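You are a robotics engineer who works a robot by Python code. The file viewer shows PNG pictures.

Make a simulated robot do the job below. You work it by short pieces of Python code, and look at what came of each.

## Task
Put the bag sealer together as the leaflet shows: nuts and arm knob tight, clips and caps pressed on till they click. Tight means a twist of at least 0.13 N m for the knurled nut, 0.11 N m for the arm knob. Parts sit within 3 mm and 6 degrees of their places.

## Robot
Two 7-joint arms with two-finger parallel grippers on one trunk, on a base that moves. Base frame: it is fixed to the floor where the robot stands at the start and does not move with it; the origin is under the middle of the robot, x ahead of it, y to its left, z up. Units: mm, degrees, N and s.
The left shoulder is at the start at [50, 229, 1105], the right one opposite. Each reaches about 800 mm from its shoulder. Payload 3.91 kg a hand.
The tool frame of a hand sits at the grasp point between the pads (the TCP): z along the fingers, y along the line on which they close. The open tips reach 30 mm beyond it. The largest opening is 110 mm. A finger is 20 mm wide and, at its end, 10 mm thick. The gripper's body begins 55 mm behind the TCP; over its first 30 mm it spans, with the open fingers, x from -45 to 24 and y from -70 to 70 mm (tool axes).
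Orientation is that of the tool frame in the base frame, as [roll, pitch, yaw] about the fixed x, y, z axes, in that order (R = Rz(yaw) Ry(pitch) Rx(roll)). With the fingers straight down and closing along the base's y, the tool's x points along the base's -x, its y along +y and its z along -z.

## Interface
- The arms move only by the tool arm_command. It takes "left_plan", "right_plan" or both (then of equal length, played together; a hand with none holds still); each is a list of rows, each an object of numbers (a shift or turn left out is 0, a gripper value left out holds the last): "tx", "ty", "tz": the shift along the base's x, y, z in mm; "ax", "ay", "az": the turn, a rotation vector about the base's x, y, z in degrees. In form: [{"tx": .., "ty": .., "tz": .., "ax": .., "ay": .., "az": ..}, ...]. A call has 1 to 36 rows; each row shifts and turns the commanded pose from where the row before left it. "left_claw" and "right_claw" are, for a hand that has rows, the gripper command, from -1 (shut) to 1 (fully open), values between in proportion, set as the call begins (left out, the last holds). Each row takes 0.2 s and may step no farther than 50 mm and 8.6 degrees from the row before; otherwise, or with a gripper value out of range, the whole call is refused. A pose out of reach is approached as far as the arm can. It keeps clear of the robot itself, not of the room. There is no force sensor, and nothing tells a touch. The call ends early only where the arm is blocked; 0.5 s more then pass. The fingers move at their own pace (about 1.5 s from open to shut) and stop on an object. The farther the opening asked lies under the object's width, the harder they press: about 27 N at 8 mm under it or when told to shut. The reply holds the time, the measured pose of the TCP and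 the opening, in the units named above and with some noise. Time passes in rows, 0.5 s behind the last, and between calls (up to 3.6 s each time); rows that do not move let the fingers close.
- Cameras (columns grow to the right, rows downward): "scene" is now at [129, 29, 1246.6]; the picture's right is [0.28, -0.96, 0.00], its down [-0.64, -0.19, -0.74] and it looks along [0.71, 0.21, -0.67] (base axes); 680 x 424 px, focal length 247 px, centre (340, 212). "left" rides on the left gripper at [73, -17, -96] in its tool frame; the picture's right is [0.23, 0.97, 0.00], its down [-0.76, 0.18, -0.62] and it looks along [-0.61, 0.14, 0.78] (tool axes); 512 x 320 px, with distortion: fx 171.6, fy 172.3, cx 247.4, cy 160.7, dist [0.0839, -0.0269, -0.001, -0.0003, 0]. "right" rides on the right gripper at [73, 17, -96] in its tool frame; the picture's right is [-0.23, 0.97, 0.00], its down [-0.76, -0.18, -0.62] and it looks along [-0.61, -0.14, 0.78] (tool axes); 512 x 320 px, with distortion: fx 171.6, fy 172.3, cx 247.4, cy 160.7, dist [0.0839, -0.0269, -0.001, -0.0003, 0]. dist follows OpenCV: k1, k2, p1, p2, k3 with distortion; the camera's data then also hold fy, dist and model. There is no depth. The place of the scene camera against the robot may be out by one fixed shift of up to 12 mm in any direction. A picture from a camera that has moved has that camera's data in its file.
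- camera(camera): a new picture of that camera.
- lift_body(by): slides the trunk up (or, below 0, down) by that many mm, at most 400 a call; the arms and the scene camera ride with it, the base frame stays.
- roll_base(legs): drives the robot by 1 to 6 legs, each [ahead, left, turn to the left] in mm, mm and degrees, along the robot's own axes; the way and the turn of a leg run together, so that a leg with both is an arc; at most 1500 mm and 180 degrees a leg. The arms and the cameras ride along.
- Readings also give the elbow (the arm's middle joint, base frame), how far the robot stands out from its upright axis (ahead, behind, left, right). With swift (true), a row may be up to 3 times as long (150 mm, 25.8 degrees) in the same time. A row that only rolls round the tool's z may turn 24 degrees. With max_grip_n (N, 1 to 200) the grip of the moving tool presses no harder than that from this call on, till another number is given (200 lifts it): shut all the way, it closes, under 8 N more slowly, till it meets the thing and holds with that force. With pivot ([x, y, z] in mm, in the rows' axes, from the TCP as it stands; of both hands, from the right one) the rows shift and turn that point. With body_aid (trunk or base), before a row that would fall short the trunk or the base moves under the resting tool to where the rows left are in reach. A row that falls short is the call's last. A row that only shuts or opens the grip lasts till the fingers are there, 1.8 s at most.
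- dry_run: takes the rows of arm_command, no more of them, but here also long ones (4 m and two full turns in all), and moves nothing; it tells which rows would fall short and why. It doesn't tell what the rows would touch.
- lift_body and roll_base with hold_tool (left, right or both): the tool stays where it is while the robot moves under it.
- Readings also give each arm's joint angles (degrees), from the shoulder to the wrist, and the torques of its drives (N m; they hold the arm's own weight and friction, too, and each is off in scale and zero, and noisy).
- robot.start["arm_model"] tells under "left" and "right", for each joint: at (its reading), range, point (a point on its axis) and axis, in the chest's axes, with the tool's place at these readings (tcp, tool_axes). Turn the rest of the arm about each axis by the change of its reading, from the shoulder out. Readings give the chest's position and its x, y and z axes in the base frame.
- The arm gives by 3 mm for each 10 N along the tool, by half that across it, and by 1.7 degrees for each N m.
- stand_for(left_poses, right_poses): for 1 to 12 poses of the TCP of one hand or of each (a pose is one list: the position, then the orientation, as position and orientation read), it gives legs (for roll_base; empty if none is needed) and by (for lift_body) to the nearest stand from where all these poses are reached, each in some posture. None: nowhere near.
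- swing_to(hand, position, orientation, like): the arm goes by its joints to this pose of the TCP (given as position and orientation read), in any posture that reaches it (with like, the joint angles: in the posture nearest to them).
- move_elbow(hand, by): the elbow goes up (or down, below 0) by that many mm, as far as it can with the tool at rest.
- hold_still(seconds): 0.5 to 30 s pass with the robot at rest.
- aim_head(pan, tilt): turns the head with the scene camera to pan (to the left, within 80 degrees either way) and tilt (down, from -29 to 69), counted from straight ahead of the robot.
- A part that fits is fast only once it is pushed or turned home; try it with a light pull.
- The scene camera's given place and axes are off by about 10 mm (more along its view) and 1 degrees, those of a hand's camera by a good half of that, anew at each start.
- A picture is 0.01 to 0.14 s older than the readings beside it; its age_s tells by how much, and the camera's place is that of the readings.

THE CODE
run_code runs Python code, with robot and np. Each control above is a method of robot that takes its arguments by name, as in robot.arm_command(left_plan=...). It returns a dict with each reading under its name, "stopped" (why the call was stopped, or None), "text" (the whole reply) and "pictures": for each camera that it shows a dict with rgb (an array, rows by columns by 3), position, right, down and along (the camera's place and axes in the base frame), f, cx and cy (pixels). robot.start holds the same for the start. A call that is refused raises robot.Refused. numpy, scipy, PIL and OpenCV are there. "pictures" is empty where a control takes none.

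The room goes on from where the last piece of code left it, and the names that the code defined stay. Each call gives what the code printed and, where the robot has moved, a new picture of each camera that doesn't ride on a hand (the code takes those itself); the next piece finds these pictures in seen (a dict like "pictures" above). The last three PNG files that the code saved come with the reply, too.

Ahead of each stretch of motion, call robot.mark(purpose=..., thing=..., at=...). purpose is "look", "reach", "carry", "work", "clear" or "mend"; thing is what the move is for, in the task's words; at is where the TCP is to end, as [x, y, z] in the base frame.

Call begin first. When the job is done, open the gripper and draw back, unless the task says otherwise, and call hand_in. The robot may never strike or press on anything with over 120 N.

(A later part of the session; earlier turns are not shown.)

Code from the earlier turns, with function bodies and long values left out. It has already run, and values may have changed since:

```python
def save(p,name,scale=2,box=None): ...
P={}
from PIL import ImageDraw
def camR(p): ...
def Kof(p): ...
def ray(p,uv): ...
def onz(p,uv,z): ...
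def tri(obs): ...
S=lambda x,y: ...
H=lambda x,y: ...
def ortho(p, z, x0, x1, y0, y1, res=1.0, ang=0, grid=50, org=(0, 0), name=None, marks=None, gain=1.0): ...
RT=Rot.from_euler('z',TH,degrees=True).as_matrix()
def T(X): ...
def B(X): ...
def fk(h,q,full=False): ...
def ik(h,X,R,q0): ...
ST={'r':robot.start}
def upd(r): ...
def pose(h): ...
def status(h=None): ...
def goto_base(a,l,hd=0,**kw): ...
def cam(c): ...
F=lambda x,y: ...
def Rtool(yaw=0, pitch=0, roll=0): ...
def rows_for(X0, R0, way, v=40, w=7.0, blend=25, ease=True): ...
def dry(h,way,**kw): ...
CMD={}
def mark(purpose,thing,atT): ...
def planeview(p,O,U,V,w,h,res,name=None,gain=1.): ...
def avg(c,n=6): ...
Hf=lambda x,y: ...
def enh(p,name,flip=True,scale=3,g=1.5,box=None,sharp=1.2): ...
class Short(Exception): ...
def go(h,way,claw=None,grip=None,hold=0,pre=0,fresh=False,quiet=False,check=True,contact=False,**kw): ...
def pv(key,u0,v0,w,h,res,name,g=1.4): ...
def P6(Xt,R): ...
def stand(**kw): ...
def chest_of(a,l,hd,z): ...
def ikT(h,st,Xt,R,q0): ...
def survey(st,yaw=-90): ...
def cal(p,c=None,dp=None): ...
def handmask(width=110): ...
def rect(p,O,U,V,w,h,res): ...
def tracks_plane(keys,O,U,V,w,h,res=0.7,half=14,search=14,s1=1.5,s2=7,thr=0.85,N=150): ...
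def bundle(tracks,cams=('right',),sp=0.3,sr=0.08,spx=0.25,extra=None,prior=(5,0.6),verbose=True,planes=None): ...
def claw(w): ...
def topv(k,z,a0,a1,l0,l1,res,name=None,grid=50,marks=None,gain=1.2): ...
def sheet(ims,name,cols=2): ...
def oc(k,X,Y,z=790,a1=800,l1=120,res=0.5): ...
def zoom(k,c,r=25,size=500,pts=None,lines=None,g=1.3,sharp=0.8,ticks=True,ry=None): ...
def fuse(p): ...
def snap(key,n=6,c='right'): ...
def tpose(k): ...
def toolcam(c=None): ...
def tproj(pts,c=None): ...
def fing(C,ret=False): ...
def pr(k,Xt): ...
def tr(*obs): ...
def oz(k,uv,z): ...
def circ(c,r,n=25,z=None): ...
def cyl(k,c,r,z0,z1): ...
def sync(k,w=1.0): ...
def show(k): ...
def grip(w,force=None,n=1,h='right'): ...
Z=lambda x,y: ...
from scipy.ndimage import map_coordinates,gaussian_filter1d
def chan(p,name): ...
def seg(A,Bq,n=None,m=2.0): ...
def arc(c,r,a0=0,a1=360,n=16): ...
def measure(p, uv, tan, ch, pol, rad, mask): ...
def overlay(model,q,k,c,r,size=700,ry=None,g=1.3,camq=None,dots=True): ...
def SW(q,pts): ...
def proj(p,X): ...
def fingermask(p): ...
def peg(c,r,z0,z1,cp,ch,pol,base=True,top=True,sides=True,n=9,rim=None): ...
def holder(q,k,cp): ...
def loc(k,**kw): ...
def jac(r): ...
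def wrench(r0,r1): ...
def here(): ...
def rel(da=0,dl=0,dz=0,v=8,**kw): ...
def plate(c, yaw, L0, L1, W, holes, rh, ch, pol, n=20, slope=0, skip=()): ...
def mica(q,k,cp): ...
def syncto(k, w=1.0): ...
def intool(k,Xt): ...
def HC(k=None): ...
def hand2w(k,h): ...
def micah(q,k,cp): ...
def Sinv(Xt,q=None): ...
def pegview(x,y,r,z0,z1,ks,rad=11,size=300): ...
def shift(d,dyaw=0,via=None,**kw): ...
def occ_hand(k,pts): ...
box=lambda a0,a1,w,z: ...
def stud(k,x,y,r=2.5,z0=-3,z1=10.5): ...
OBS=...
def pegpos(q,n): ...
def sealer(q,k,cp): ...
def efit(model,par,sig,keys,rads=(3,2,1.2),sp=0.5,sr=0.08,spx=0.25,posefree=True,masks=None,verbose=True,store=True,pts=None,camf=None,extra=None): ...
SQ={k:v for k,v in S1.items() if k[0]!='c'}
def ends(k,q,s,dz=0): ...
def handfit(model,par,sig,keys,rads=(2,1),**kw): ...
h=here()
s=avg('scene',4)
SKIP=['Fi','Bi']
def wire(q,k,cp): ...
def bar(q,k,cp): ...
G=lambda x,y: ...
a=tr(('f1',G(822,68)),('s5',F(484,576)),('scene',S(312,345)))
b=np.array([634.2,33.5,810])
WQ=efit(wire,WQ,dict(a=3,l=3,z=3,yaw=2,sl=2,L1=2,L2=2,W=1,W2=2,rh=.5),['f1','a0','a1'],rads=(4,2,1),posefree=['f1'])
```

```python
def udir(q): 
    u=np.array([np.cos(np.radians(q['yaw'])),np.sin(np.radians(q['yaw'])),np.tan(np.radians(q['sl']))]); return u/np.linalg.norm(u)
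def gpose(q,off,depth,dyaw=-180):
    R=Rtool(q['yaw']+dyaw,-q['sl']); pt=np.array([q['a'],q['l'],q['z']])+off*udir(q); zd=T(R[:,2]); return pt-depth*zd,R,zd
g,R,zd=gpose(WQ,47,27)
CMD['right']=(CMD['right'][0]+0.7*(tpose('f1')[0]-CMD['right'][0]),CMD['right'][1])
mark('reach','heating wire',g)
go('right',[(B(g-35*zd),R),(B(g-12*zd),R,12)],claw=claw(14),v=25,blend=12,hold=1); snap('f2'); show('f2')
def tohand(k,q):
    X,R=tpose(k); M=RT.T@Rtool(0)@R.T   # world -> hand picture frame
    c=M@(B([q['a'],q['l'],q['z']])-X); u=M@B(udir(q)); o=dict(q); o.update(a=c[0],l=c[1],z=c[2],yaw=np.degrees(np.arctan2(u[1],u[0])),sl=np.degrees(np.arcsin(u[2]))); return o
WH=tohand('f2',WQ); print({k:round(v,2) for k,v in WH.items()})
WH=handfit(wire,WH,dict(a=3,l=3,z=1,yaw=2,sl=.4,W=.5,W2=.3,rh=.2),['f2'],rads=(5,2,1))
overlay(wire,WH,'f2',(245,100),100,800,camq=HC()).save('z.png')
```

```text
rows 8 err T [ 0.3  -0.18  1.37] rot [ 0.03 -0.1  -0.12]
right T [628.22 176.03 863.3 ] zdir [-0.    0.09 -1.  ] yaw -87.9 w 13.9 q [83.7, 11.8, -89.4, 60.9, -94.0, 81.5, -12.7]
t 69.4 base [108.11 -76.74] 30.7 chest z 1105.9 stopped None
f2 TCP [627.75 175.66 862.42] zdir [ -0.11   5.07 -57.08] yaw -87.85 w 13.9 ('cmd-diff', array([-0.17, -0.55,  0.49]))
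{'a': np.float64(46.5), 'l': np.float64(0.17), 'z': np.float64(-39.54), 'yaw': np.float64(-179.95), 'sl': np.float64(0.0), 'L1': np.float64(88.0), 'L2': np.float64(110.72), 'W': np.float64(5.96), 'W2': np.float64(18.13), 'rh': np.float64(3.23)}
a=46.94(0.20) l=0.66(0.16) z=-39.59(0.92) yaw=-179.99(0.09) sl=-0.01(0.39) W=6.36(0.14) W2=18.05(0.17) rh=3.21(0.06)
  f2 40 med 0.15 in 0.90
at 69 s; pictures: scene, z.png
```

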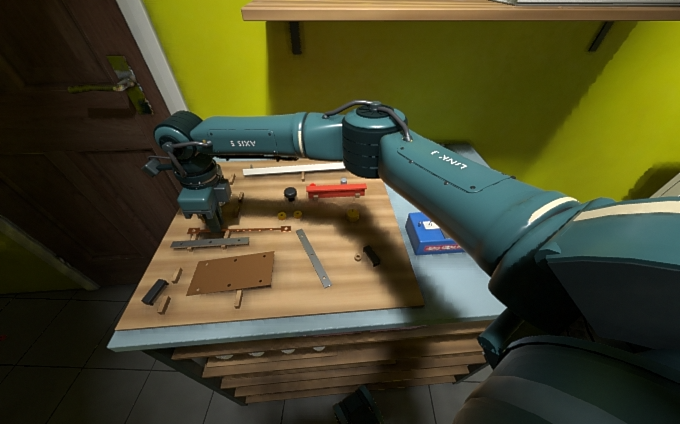

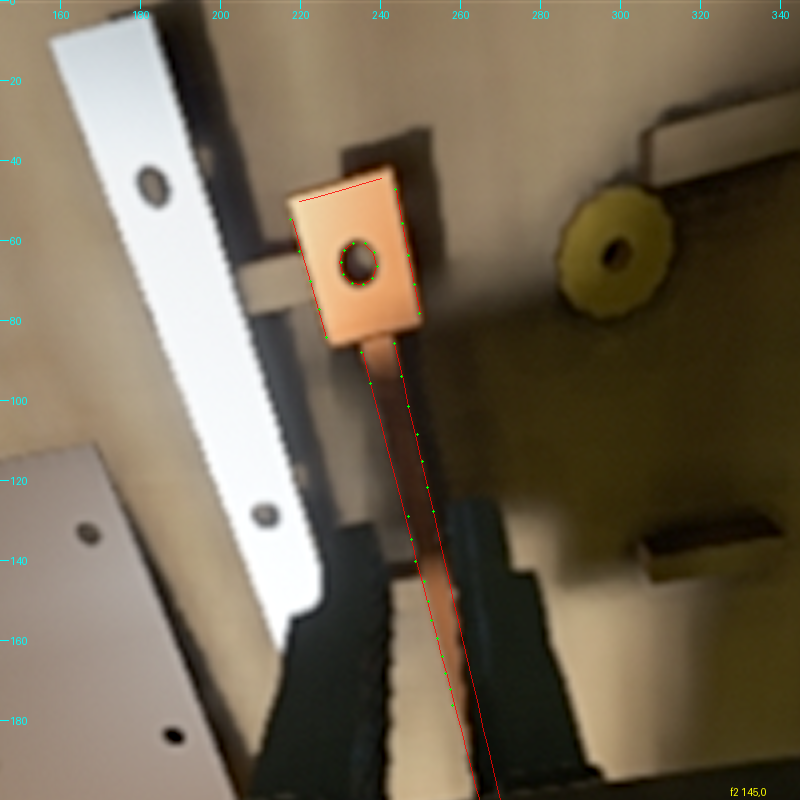

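```python
def hshift(d,dyaw=0,**kw):
    # shift given in the hand picture frame (a=-x, l=y, z=-z of the tool)
    R=CMD['right'][1]; w=lambda v:T((B(v)@Rtool(0))@R.T)
    if kw.get('via') is not None: kw['via']=w(kw['via'])
    return shift(w(d),dyaw,**kw)
r0=ST['r']; hshift([0,0.6,-13],v=5,contact=True); wrench(r0,ST['r']); snap('f3')
W3=dict(WH); W3.update(z=WH['z']+13,l=0,L2=112); W3=handfit(wire,W3,dict(a=3,l=3,z=1.5,yaw=2,sl=.4),['f3'],rads=(4,2,1))
grip(0,22); snap('f4')
W4=handfit(wire,W3,dict(a=3,l=3,z=1.5,yaw=2,sl=1),['f4'],rads=(4,2,1))
sheet([overlay(wire,q,k,(245,110),80,600,camq=HC(),dots=False) for q,k in((W3,'f3'),(W4,'f4'))],'z.png')
```

```text
rows 5 err T [-0.01 -0.27  2.12] rot [ 0.03  0.   -0.11]
right T [628.47 177.12 851.1 ] zdir [-0.    0.09 -1.  ] yaw -87.9 w 13.9 q [82.6, 11.4, -89.8, 59.9, -94.6, 80.3, -13.1]
t 70.6 base [108.11 -76.74] 30.7 chest z 1105.9 stopped None
force on the thing (a,l,z) [-0.03  0.12 -1.32] dtq [-0.74  0.95 -0.42  0.63 -0.03 -0.08  0.01]
a=46.65(0.10) l=0.19(0.16) z=-27.33(0.78) yaw=-179.91(0.09) sl=0.03(0.37)
  f3 48 med 0.21 in 0.77 
w 5.0 t 71.4 tq [18.38, -0.62, 7.7, -0.76, 0.05, -0.05, 0.1] None
a=46.46(0.10) l=-0.43(0.34) z=-26.86(1.11) yaw=-180.20(0.21) sl=0.33(0.70)
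  f4 33 med 0.14 in 0.91
at 71 s; pictures: scene, z.png
```

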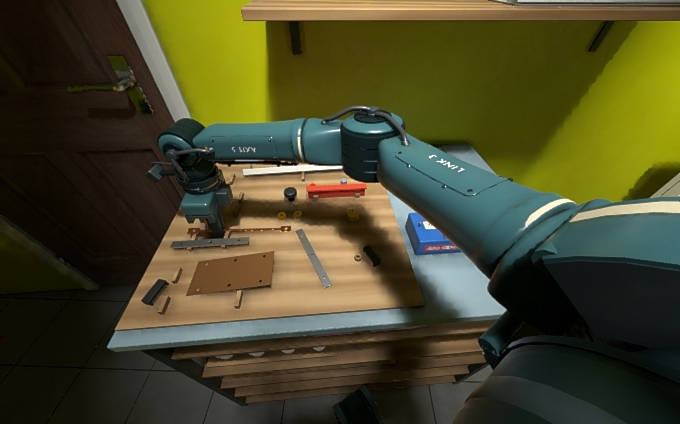

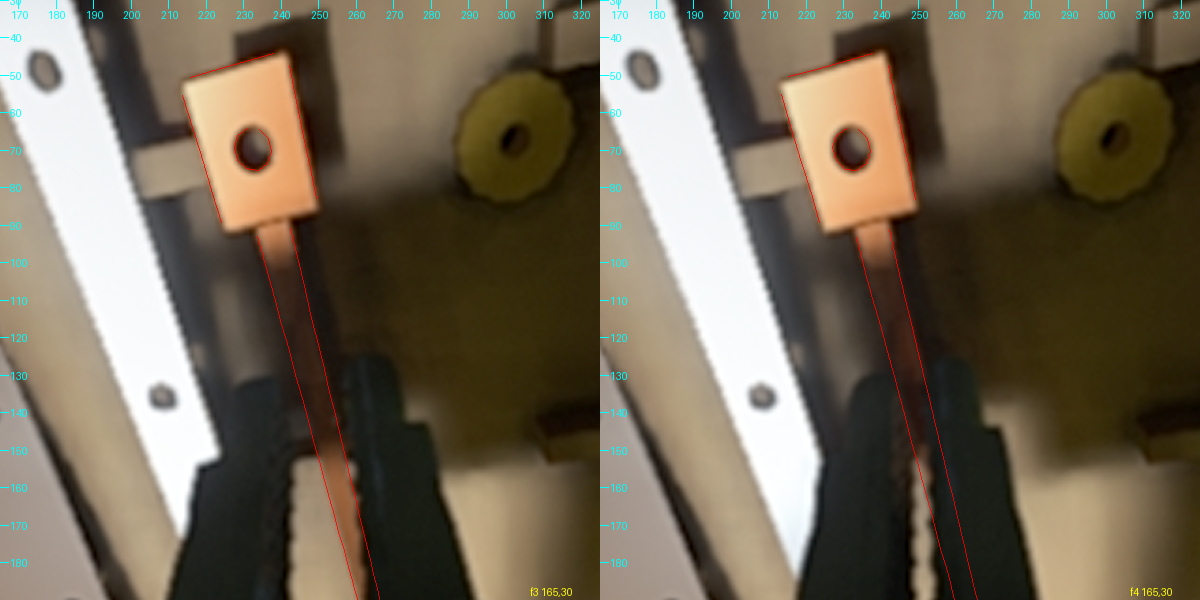

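```python
def SP(x,y,z): return SW(SQ,[x,y,z])
SY=SQ['yaw']-90
tg=SP(0,46.5,27+1.5+9.8+8)
mark('carry','heating wire',SP(0,46.5,30))
h=here()
go('right',[(B(h+[0,0,25]),None,12),(B([620,130,925]),Rtool(-88.5)),(B(tg+[0,25,24]),Rtool(SY)),(B(tg),None,12)],blend=22,v=45,hold=1); snap('g1')
P['g1']['occ']=[proj(HC(),B(box(-68,-38,11,-27))),proj(HC(),B(box(-40,100,5,-27)))]; loc('g1')
def wireh(q,k,cp):
    E=wire(q,k,cp); return [(e[0],'red',e[2]) for e in E]
W5=handfit(wireh,W4,dict(a=3,l=3,z=1,yaw=2,sl=1),['g1'],rads=(4,2,1)); print(ends('g1',W5,100,-1.5))
s=avg('scene',4); P['s8']=s
sheet([overlay(wire,W5,'g1',(245,100),100,700,camq=HC()),zoom('s8',(485,222),75,900,ry=50)],'z.png')
```

```text
rows 20 err T [-0.81 -0.4   2.31] rot [-0.1  -0.3   0.29]
right T [ 585.41 -337.14  903.9 ] zdir [ 0.01 -0.   -1.  ] yaw -89.1 w 5.0 q [87.4, 105.8, -89.7, 122.6, -90.8, 87.7, -43.5]
t 75.5 base [108.11 -76.74] 30.7 chest z 1102.5 stopped None
  g1 42 med 0.07 in 0.95 [ 0.04  0.02  0.6   0.02  0.01 -0.01]
g1 TCP [ 585.36 -336.55  904.08] zdir [  0.3   -0.04 -57.3 ] yaw -89.10 w 5.0 ('cmd-diff', array([-0.86,  0.18,  2.49]))
a=46.41(0.10) l=-0.45(0.33) z=-27.05(0.86) yaw=-180.31(0.20) sl=0.58(0.57)
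  g1 35 med 0.20 in 0.86 
[array([ -0.96, -99.74,  19.33]), array([ -0.89, 100.27,  21.22])]
at 76 s; pictures: scene, z.png
```

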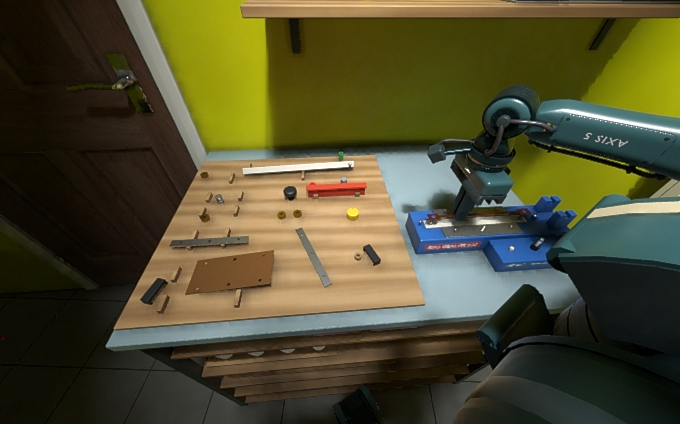

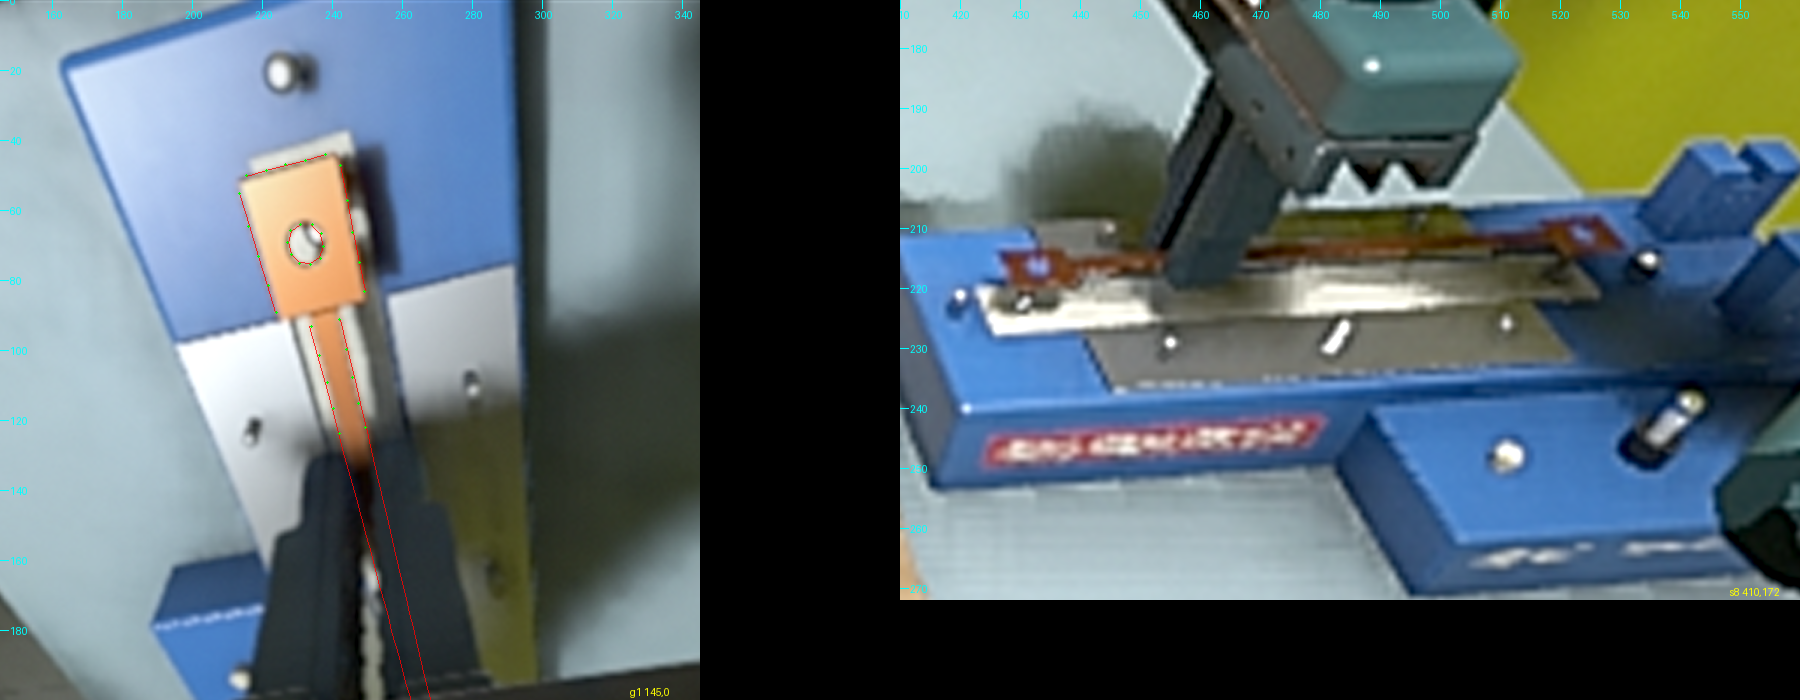

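```python
def locs(k):
    global SKIP
    old=SKIP; P[k]['cam']='scene'
    m=np.ones(P[k]['rgb'].shape[:2],np.uint8)
    efit(sealer,SQ,{},[k],rads=(2.5,1.5,1),sp=1.5,sr=0.2,masks={k:m},spx=0.3)
locs('s8')
E_=ends('g1',W5,100,0)
pts=[pr('s8',SW(SQ,e))[0] for e in E_]+[pr('s8',SW(SQ,pegpos(SQ,n)))[0] for n in('sL','sR','FL','FR','BL','g','spr','F')]
sheet([zoom('s8',c,14,600,pts=pts) for c in((434,220),(521,215))],'z.png')
```

```text
s8 98 med 0.23 in 0.94 [ 0.85 -1.6  -0.6  -0.22  0.03  0.27]
at 76 s; pictures: z.png
```

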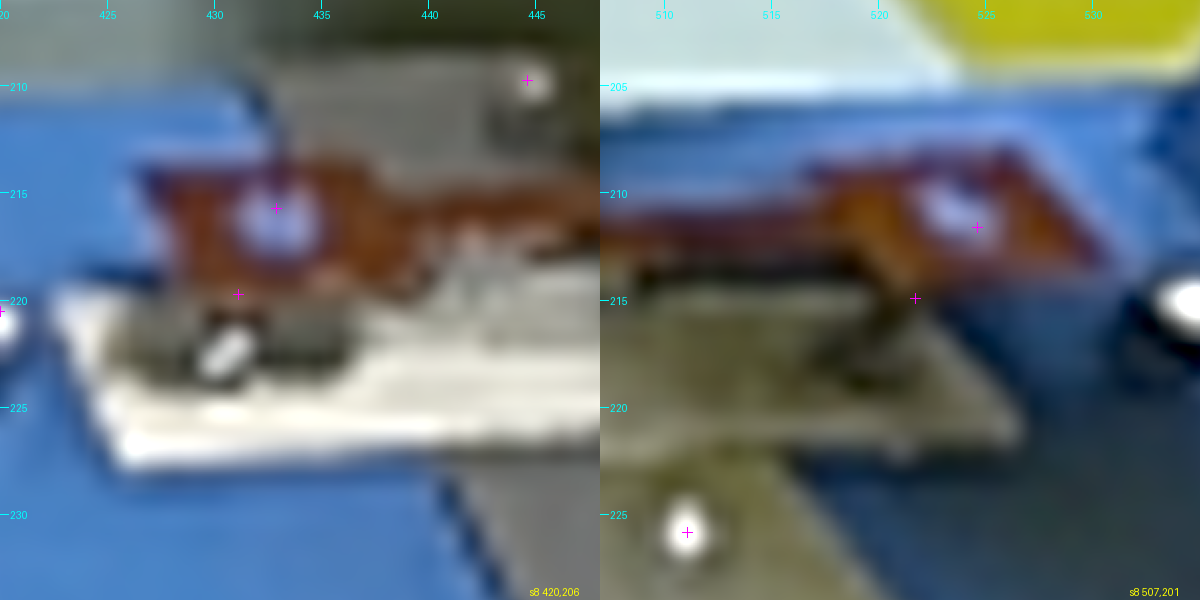

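```python
def toworld(k,q):
    c=hand2w(k,[q['a'],q['l'],q['z']]); u=hand2w(k,np.array([q['a'],q['l'],q['z']])+udir(q))-c; o=dict(q)
    o.update(a=c[0],l=c[1],z=c[2],yaw=np.degrees(np.arctan2(u[1],u[0])),sl=np.degrees(np.arcsin(u[2]))); return o
WW=toworld('g1',W5); c=SW(SQ,E_[0]); print([ (pr('s8',c+d)-pr('s8',c))[0] for d in np.eye(3)])
print({k:round(v,2) for k,v in WW.items()})
ms={'g1':fingermask({'st':P['g1']['st']}),'s8':np.ones((424,680),np.uint8)}; ms['s8'][:,450:472]=0
W6=efit(wire,WW,dict(a=3,l=3,z=3,yaw=2,sl=2),['g1','s8'],posefree=False,masks=ms,rads=(2,1.2),spx=0.3)
print([Sinv(np.array([W6['a'],W6['l'],W6['z']])+s*100*udir(W6)) for s in(-1,1)])
im=overlay(wire,W6,'s8',(480,216),60,1500,ry=14); im2=overlay(sealer,SQ,'s8',(480,226),80,1500,ry=30); sheet([im,im2],'z.png',1)
```

```text
[array([-0.28, -0.33]), array([-0.45,  0.02]), array([ 0.26, -0.34])]
{'a': np.float64(585.78), 'l': np.float64(-382.98), 'z': np.float64(877.06), 'yaw': np.float64(90.6), 'sl': np.float64(0.54), 'L1': np.float64(88.0), 'L2': 112, 'W': np.float64(6.36), 'W2': np.float64(18.05), 'rh': np.float64(3.21)}
a=586.69(0.13) l=-383.25(0.07) z=875.81(0.15) yaw=91.29(0.08) sl=0.09(0.08)
  g1 35 med 0.30 in 0.86 
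  s8 92 med 0.20 in 0.96 
[array([   1.16, -100.01,   20.37]), array([-1.21, 99.97, 20.68])]
at 76 s; pictures: z.png
```

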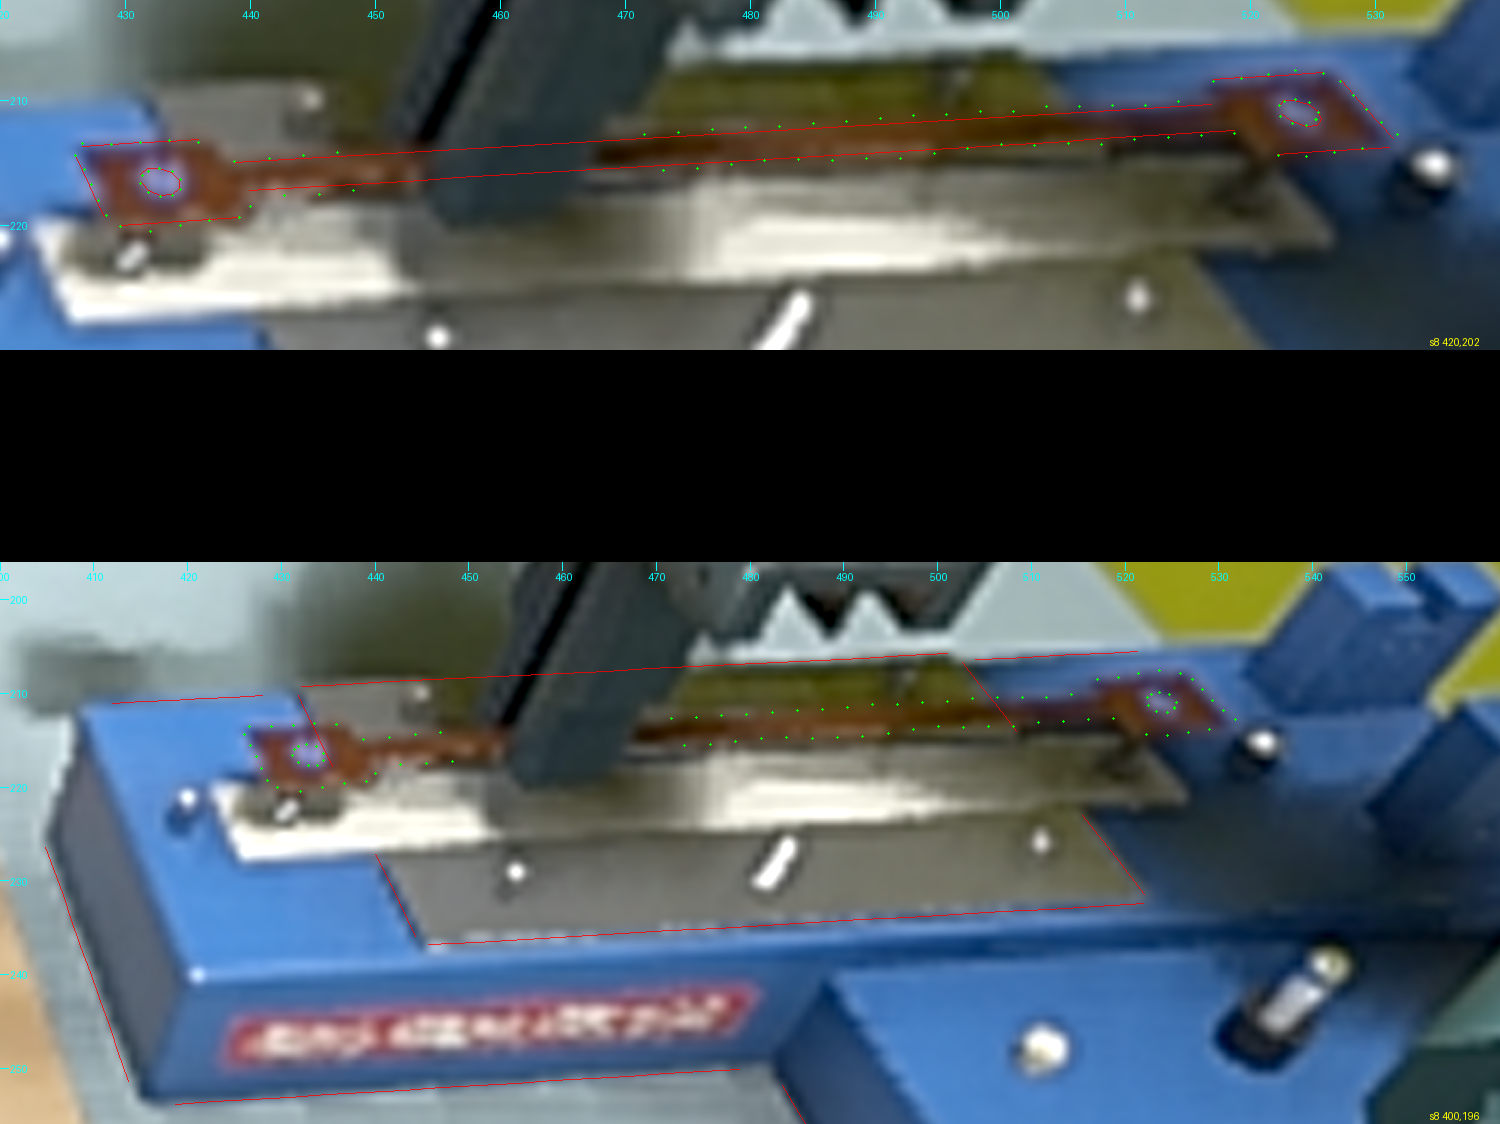

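```python
def blob(k,uv,r=2.2):
    im=chan(P[k],'lum'); u=np.array(uv,float)
    for _ in range(4):
        g=np.mgrid[-r:r:19j,-r:r:19j]; v=map_coordinates(im,[u[1]+g[0],u[0]+g[1]],order=3); w=np.clip(v-(v.max()+np.median(v))/2,0,None)*(np.hypot(*g)<=r); u=u+[(w*g[1]).sum()/w.sum(),(w*g[0]).sum()/w.sum()]
    return u
for n in('FL','FR','BL','BR','g','spr'):
    u=pr('s8',SW(SQ,pegpos(SQ,n)))[0]; print(n,u,blob('s8',u)-u)
def micas(q,k,cp): return plate([q['a'],q['l'],q['z']],q['yaw'],-113.1,113.1,21.2,[],0,'r',1,n=30,slope=0)
m0=dict(a=SQ['a'],l=SQ['l'],z=SQ['z']-0.5,yaw=90.6)
P['s7']['cam']='scene'; locs('s7')
for k in('e4','s7'): efit(micas,m0,dict(a=2,l=2,yaw=1),[k],posefree=False,rads=(2,1))
```

```text
FL [455.01 228.96] [0.02 0.05]
FR [511.06 225.83] [-0.06  0.03]
BL [444.62 209.75] [0.17 0.12]
BR [496.81 207.11] [-0.36 -2.55]
g [419.99 220.55] [-0.01  0.49]
spr [536.06 214.15] [-1.24  0.92]
  s7 110 med 0.21 in 0.96 [ 0.48 -1.55 -0.69 -0.32  0.04  0.37]
a=586.79(0.10) l=-383.39(0.11) yaw=90.96(0.07)
  e4 35 med 0.11 in 0.86 
a=586.36(0.11) l=-382.50(0.23) yaw=91.22(0.10)
  s7 70 med 0.14 in 1.00
at 76 s; pictures: none, as the robot has not moved
```

```python
r0=ST['r']; shift([0.75,-0.15,-17],dyaw=-0.33,via=[0.75,-0.15,-7],v=5,blend=1,contact=True); wrench(r0,ST['r']); snap('g2')
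P['g2']['occ']=P['g1']['occ']; loc('g2')
W7=handfit(wireh,W5,dict(a=3,l=3,z=1,yaw=2,sl=2),['g2'],rads=(3,2,1)); print(ends('g2',W7,100,-1.5))
P['s9']=avg('scene',4)
sheet([zoom('g2',(240,90),60,600),zoom('s9',(480,218),60,1200,ry=30)],'z.png')
```

```text
rows 6 err T [-0.07  0.2  -0.09] rot [-0.1  -0.1   0.12]
right T [ 586.9  -336.69  884.5 ] zdir [ 0. -0. -1.] yaw -89.6 w 5.0 q [85.6, 105.4, -91.9, 122.2, -92.4, 84.1, -43.0]
t 77.1 base [108.11 -76.74] 30.7 chest z 1102.5 stopped None
force on the thing (a,l,z) [-0.58 -0.39  3.61] dtq [ 0.97 -0.17  0.69 -0.22  0.09  0.17  0.08]
  g2 41 med 0.10 in 0.88 [-0.36  0.1   1.26 -0.02  0.05  0.02]
g2 TCP [ 586.3  -337.    885.66] zdir [  0.09  -0.04 -57.3 ] yaw -89.57 w 5.0 ('cmd-diff', array([-0.66, -0.12,  1.07]))
a=46.30(0.12) l=-0.60(0.32) z=-27.20(0.94) yaw=-180.54(0.20) sl=1.42(0.67)
  g2 35 med 0.16 in 0.86 
[array([  -1.88, -100.08,   -0.72]), array([ 0.64, 99.9 ,  4.13])]
at 77 s; pictures: scene
```

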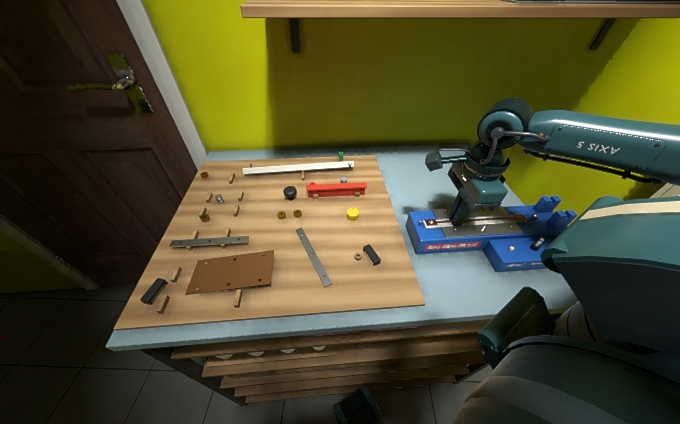

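View /workdir/runs/start0/z.png

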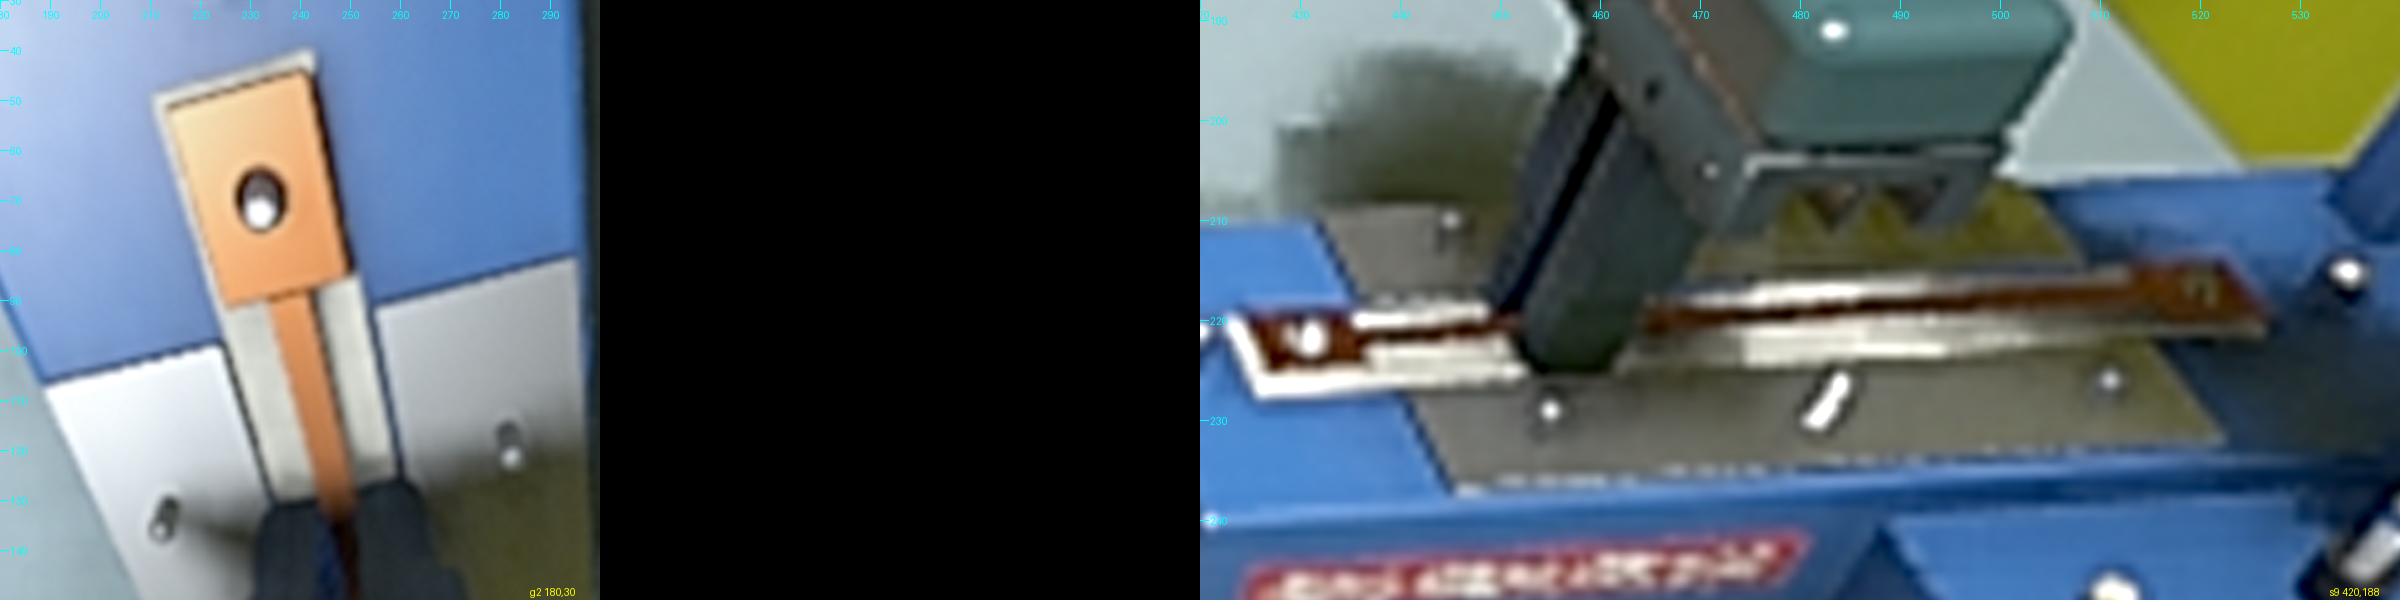

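```python
shift([0,0,-1],v=3,contact=True,quiet=True)
mark('clear','heating wire',SP(0,46,65))
grip(13)
h=here(); mark('reach','knurled nut',[672.5,7.4,842])
go('right',[(B(h+[0,0,22]),None,15),(B([600,-270,925]),Rtool(-90)),(B([668,-10,915]),Rtool(-90)),(B([672.5,7.4,868]),Rtool(-90),20)],blend=22,v=45,claw=claw(13),hold=0,quiet=True) if False else None
go('right',[(B(h+[0,0,22]),None,15),(B([590,-300,935]),Rtool(-90))],blend=15,quiet=True); snap('g3')
go('right',[(B([665,-20,915]),Rtool(-90)),(B([672.5,7.4,868]),Rtool(-90),20)],blend=25,v=45,claw=claw(34),hold=1); snap('h1'); show('h1')
def roundm(ch,pol,hole=None,base=True):
    def m(q,k,cp):
        E=peg((q['a'],q['l']),q['r'],q['z0'],q['z1'],cp,ch,pol,n=12,base=base)
        if hole: E.append((arc([q['a'],q['l'],q['z1']],q['ri'],0,360,10),)+hole)
        return E
    return m
nutm=roundm('b',-1,('lum',-1))
ZB=808.4
NQ=efit(nutm,dict(a=672.5,l=7.4,r=10.3,ri=2.4,z0=ZB,z1=819),dict(a=3,l=3,r=1,ri=.5,z1=2),['h1','a1','d2','f1'],posefree=True,rads=(4,2,1))
sheet([overlay(nutm,NQ,'h1',(250,125),35,500,g=1.6),overlay(nutm,NQ,'d2',pr('d2',[672,7,815])[0],25,500),zoom('g3',(255,120),75,500)],'z.png',3); show('h1')
```

```text
w 12.5 t 78.1 tq [2.1, 0.5, 6.54, -0.56, 0.2, 0.25, 0.13] None
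rows 12 err T [-0.1   0.39  1.4 ] rot [ 0.  -0.3 -0. ]
right T [672.4    7.79 869.4 ] zdir [ 0.01  0.   -1.  ] yaw -90.0 w 34.0 q [85.0, 39.4, -90.5, 84.4, -93.8, 85.9, -14.3]
t 81.8 base [108.11 -76.74] 30.7 chest z 1104.0 stopped None
h1 TCP [672.11   7.74 868.77] zdir [  0.31   0.01 -57.3 ] yaw -90.05 w 34.0 ('cmd-diff', array([-0.39,  0.34,  0.77]))
a=672.89(0.40) l=7.51(0.40) r=9.50(0.05) ri=2.50(0.07) z1=817.82(0.17)
  h1 20 med 0.11 in 0.90 [ 0.39  0.52 -0.48  0.05 -0.02  0.02]
  a1 42 med 0.11 in 1.00 [-0.62 -0.26 -0.19 -0.04  0.08  0.01]
  d2 36 med 0.11 in 0.97 [ 0.13 -0.47 -0.9  -0.13  0.01 -0.03]
  f1 1 med 1.14 in 0.00 [ 0.09  0.2  -0.1   0.03 -0.    0.02]
h1 TCP [672.76   8.13 868.22] zdir [  0.35   0.05 -57.3 ] yaw -90.04 w 34.0 ('cmd-diff', array([0.26, 0.73, 0.22]))
at 82 s; pictures: scene, z.png
```

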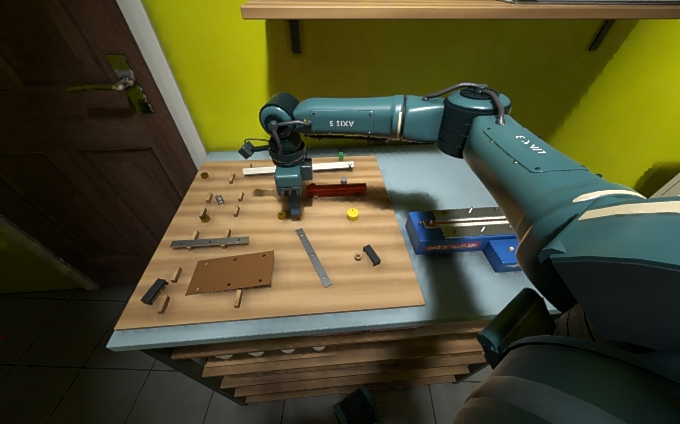

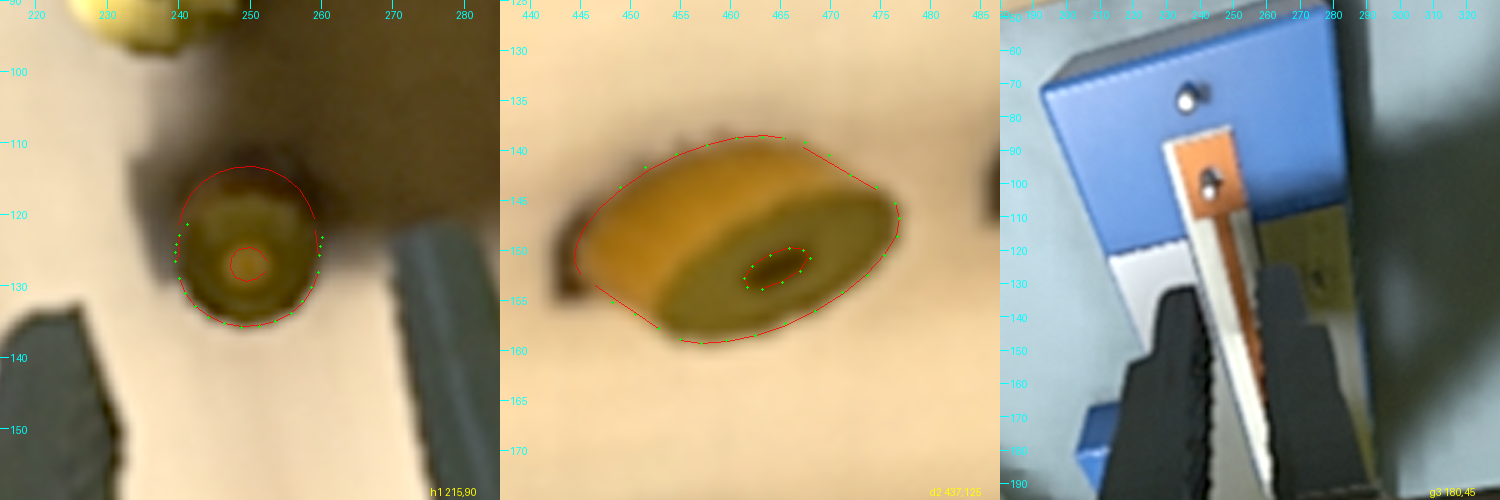

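```python
def aim(k,Xt,depth):
    # shift (table frame) that brings the tool axis point at this depth onto Xt
    X,R=tpose(k); return np.array(Xt,float)-T(X+R[:,2]*depth)
d=aim('h1',[NQ['a'],NQ['l'],ZB],31.8); print(d)
shift(d,via=[d[0],d[1],d[2]/2],v=10,blend=3); snap('h2')
NH=handfit(nutm,dict(a=0,l=0,r=9.5,ri=2.5,z0=-31.8,z1=-22.4),dict(a=2,l=2),['h2'],rads=(3,1.5,1))
grip(0,200); snap('h3')
NH=handfit(nutm,NH,dict(a=2,l=2),['h3'],rads=(3,1.5,1))
sheet([overlay(nutm,NH,k,(250,138),25,500,g=1.8,camq=HC()) for k in('h2','h3')],'z.png')
```

```text
[ -0.06  -0.65 -28.02]
rows 5 err T [-1.11  0.3   2.32] rot [ 0.  -0.3 -0. ]
right T [671.32   7.05 842.3 ] zdir [ 0.01  0.   -1.  ] yaw -90.0 w 34.0 q [82.3, 39.0, -91.4, 83.5, -95.5, 83.1, -14.5]
t 83.3 base [108.11 -76.74] 30.7 chest z 1104.0 stopped None
a=0.39(0.12) l=-0.15(0.10)
  h2 17 med 0.24 in 0.94 
w 18.0 t 84.0 tq [16.29, 0.28, 9.11, -0.56, 0.07, 0.0, 0.15] None
a=0.77(0.17) l=1.25(0.17)
  h3 9 med 0.51 in 0.44
at 84 s; pictures: scene, z.png
```

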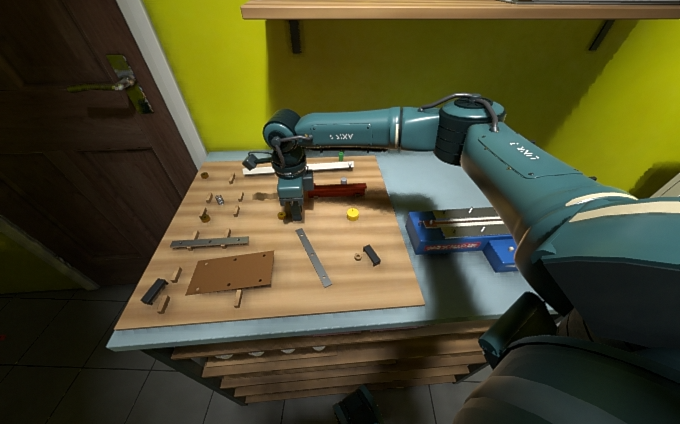

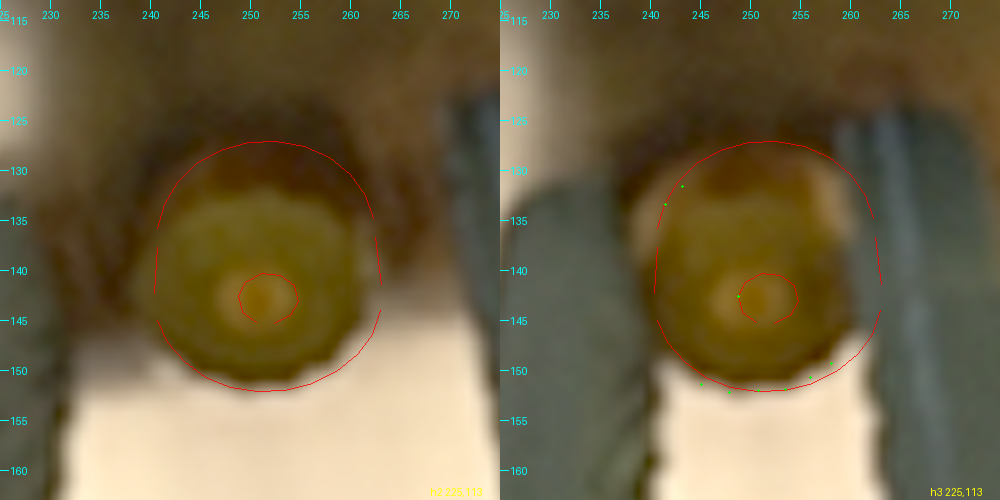

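```python
def sub(q,pre): 
    o={k[len(pre):]:v for k,v in q.items() if k.startswith(pre)}; return o
def pre(q,p_): return {p_+k:v for k,v in q.items()}
def bar(q,k,cp): return plate([q['a'],q['l'],q['z']],q['yaw'],-q['L'],q['L'],q['W'],[(-60,0),(0,0),(60,0)],q['rh'],'blue',1,n=24,slope=q['sl'])
def combo(q,k,cp):
    E=bar(sub(q,'b_'),k,cp)
    for n in('n_','m_'): E+=nutm(dict(a=q[n+'a'],l=q[n+'l'],r=q['r'],ri=2.5,z0=ZB,z1=q['z1']),k,cp)
    return E
q=dict(pre(dict(a=554.5,l=-28.1,z=811.4,yaw=22.8,L=80,W=16,rh=2.8,sl=0),'b_'),n_a=672.9,n_l=7.5,m_a=669,m_l=45,r=9.5,z1=817.8)
sg={k:2 for k in q}; sg.update(b_sl=0,b_z=0.7)
CB=efit(combo,q,sg,['a1','d2','h1','h2'],rads=(3,2,1),sp=0.7,sr=0.1); show('h1'); show('h2')
print('nut in tool',intool('h2',[CB['n_a'],CB['n_l'],ZB]))
overlay(combo,CB,'h2',(200,110),150,1200,ry=100).save('z.png')
```

```text
b_a=553.67(0.36) b_l=-28.28(0.37) b_z=809.29(0.14) b_yaw=22.93(0.06) b_L=80.93(0.12) b_W=17.04(0.06) b_rh=2.43(0.04) n_a=672.49(0.37) n_l=7.07(0.37) m_a=669.94(0.37) m_l=45.22(0.37) r=9.47(0.04) z1=817.81(0.13)
  a1 164 med 0.14 in 0.98 [-0.42 -0.23 -0.82 -0.07  0.09 -0.06]
  d2 86 med 0.10 in 0.85 [ 0.21 -0.24 -1.17 -0.15  0.08 -0.04]
  h1 123 med 0.15 in 0.89 [ 0.18 -0.34 -1.27  0.04 -0.07  0.08]
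  h2 99 med 0.15 in 0.90 [-0.09  0.89 -1.54  0.17 -0.09  0.01]
h1 TCP [672.38   7.34 867.47] zdir [  0.39   0.02 -57.3 ] yaw -89.97 w 34.0 ('cmd-diff', array([-0.12, -0.06, -0.53]))
h2 TCP [672.29   7.32 840.14] zdir [  0.48   0.08 -57.3 ] yaw -89.94 w 34.0 ('cmd-diff', array([-0.15,  0.57,  0.16]))
nut in tool [-0.3  -0.06 31.74]
at 84 s; pictures: z.png
```

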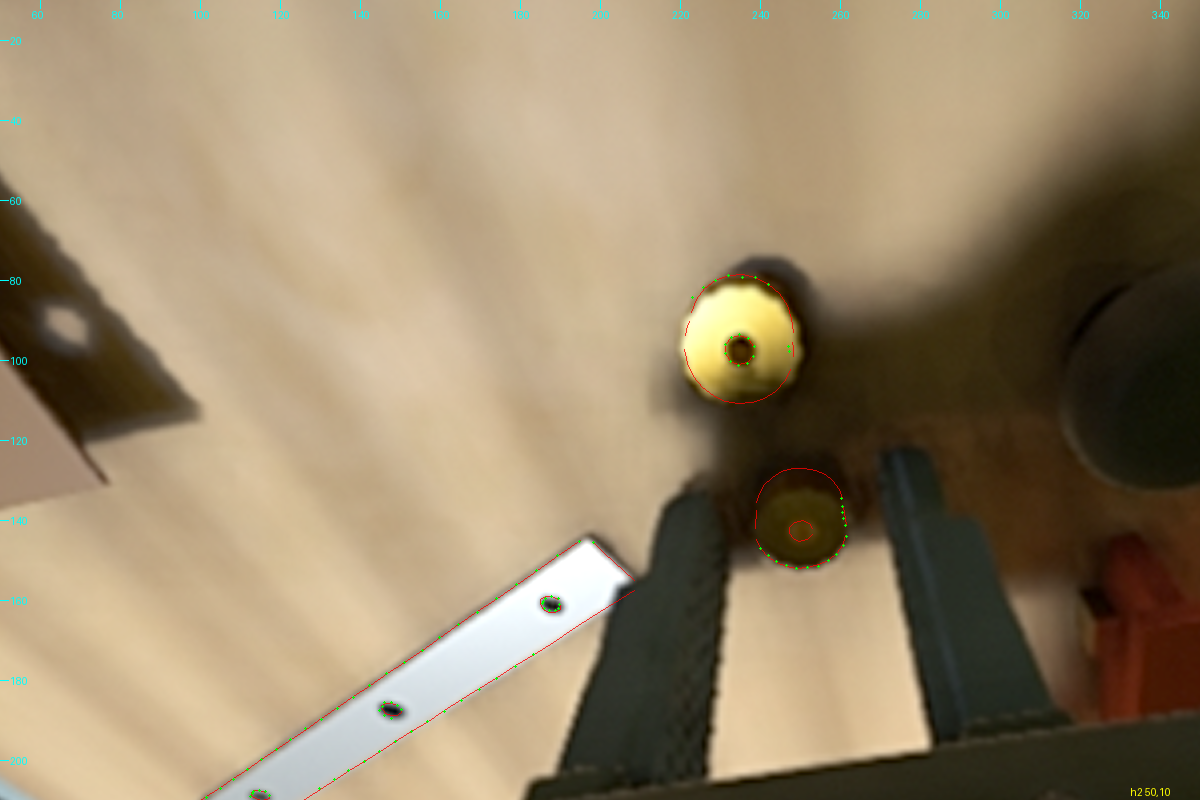

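```python
def setcmd(k):
    CMD['right']=(tpose(k)[0],CMD['right'][1])
tg=SP(0,-100,31.7+9.8+10)
mark('carry','knurled nut',SP(0,-100,38))
h=here()
go('right',[(B(h+[0,0,25]),None,15),(B([640,-150,925]),Rtool(-60)),(B(tg+[0,15,25]),Rtool(0)),(B(tg),None,12)],blend=22,v=45,w=8,hold=1); snap('i1')
NOCC=[proj(HC(),B(np.r_[circ([0,0],11.5,z=-32),circ([0,0],11.5,z=-22)]))]
P['i1']['occ']=NOCC; loc('i1')
NH=handfit(roundm('blue',-1),dict(a=0.3,l=0,r=9.5,ri=2.5,z0=-31.7,z1=-22.3),dict(a=2,l=.2),['i1'])
print('nut',Sinv(hand2w('i1',[0.3,0,-31.7])))
im=overlay(sealer,SQ,'i1',(250,110),150,1200,ry=100); im.save('z.png')
sheet([zoom('i1',(250,130),22,600,g=1.5,lines=stud('i1',0,-100,2.5,1,9.8)+[proj(HC(),B(circ([0.3,0],9.5,z=z))) for z in(-31.7,-22.3)])],'z2.png',1)
```

```text
rows 19 err T [-1.07 -1.56  1.61] rot [0.3 0.2 0.2]
right T [ 586.72 -484.79  908.4 ] zdir [-0.    0.01 -1.  ] yaw 0.2 w 17.8 q [91.3, 119.3, -91.8, 106.6, -90.5, 89.5, -162.4]
t 88.0 base [108.11 -76.74] 30.7 chest z 1105.1 stopped None
  i1 67 med 0.15 in 0.84 [ 1.23  1.18 -0.43 -0.09  0.07  0.18]
i1 TCP [ 588.65 -483.61  907.99] zdir [ -0.25   0.2  -57.3 ] yaw 0.40 w 17.8 ('cmd-diff', array([ 0.86, -0.38,  1.21]))
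a=0.77(0.12) l=-0.16(0.15)
  i1 8 med 0.18 in 1.00 
nut [   1.02 -100.28   21.01]
at 88 s; pictures: scene, z.png, z2.png
```

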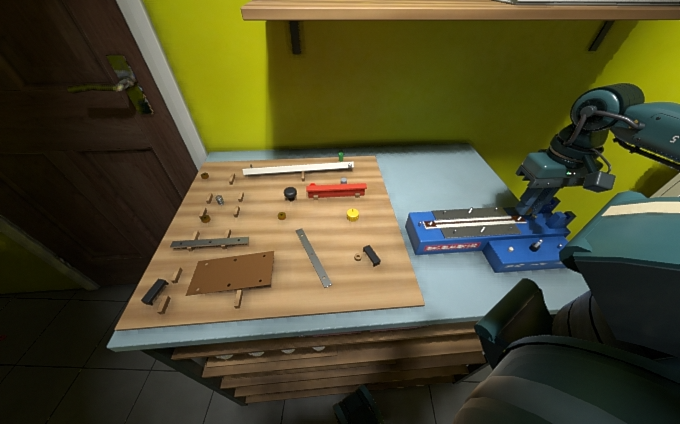

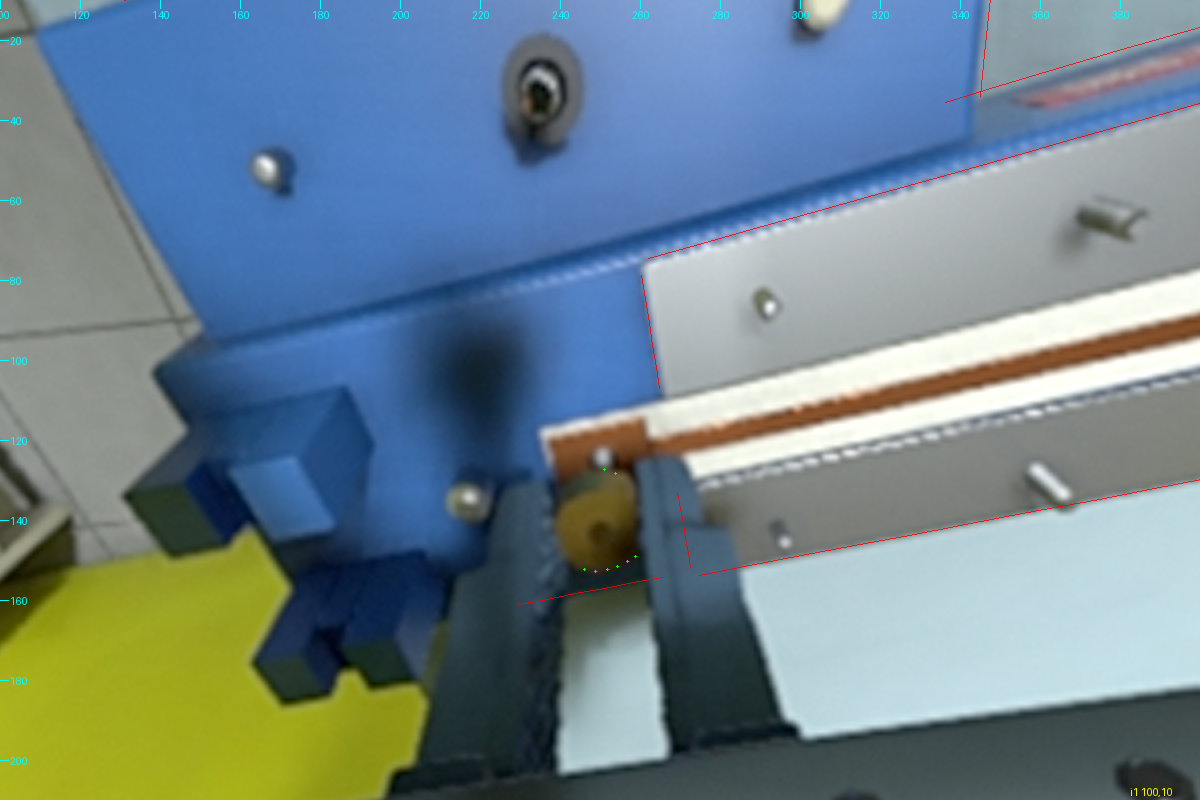

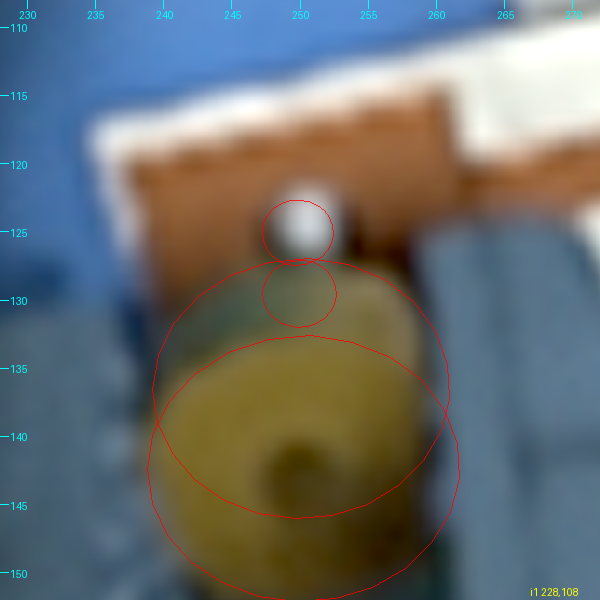

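```python
def pegtiles(k,names=('FL','BL','FR','BR','F','B','g','spr','sL','sR'),name='z.png',rad=8,size=240):
    m=fingermask(P[k]); ims=[]; it=[]
    for n in names:
        v=np.array(pegpos(SQ,n)); u=pr(k,SW(SQ,v))[0]; ui=np.round(u).astype(int)
        if 6<ui[0]<505 and 6<ui[1]<215 and m[ui[1],ui[0]]:
            im=zoom(k,u,rad,size,g=1.2,ticks=False,sharp=1.0,pts=[u]); ImageDraw.Draw(im).text((3,3),n,fill=(255,0,255)); ims.append(im); it.append((n,ui-rad))
    sheet(ims,name,min(7,len(ims))); pegtiles.it=(k,dict(it),size,size/(2*rad))
def locp(picks,**kw):
    k,it,size,s=pegtiles.it; pts=[]
    for n,(x,y) in picks.items():
        uv=it[n]+np.array([x%size,y%size])/s; OBS.append((k,n,uv)); pts.append((k,(lambda q,n=n:SW(q,pegpos(q,n))),uv,0.15 if n[0] in 'FB' and len(n)>1 else 0.25))
    efit(sealer,SQ,{},[k],rads=(1.5,1),pts=pts,spx=0.6,sp=0.7,sr=0.1); show(k)
pegtiles('i1')
```

```text
at 88 s; pictures: z.png
```

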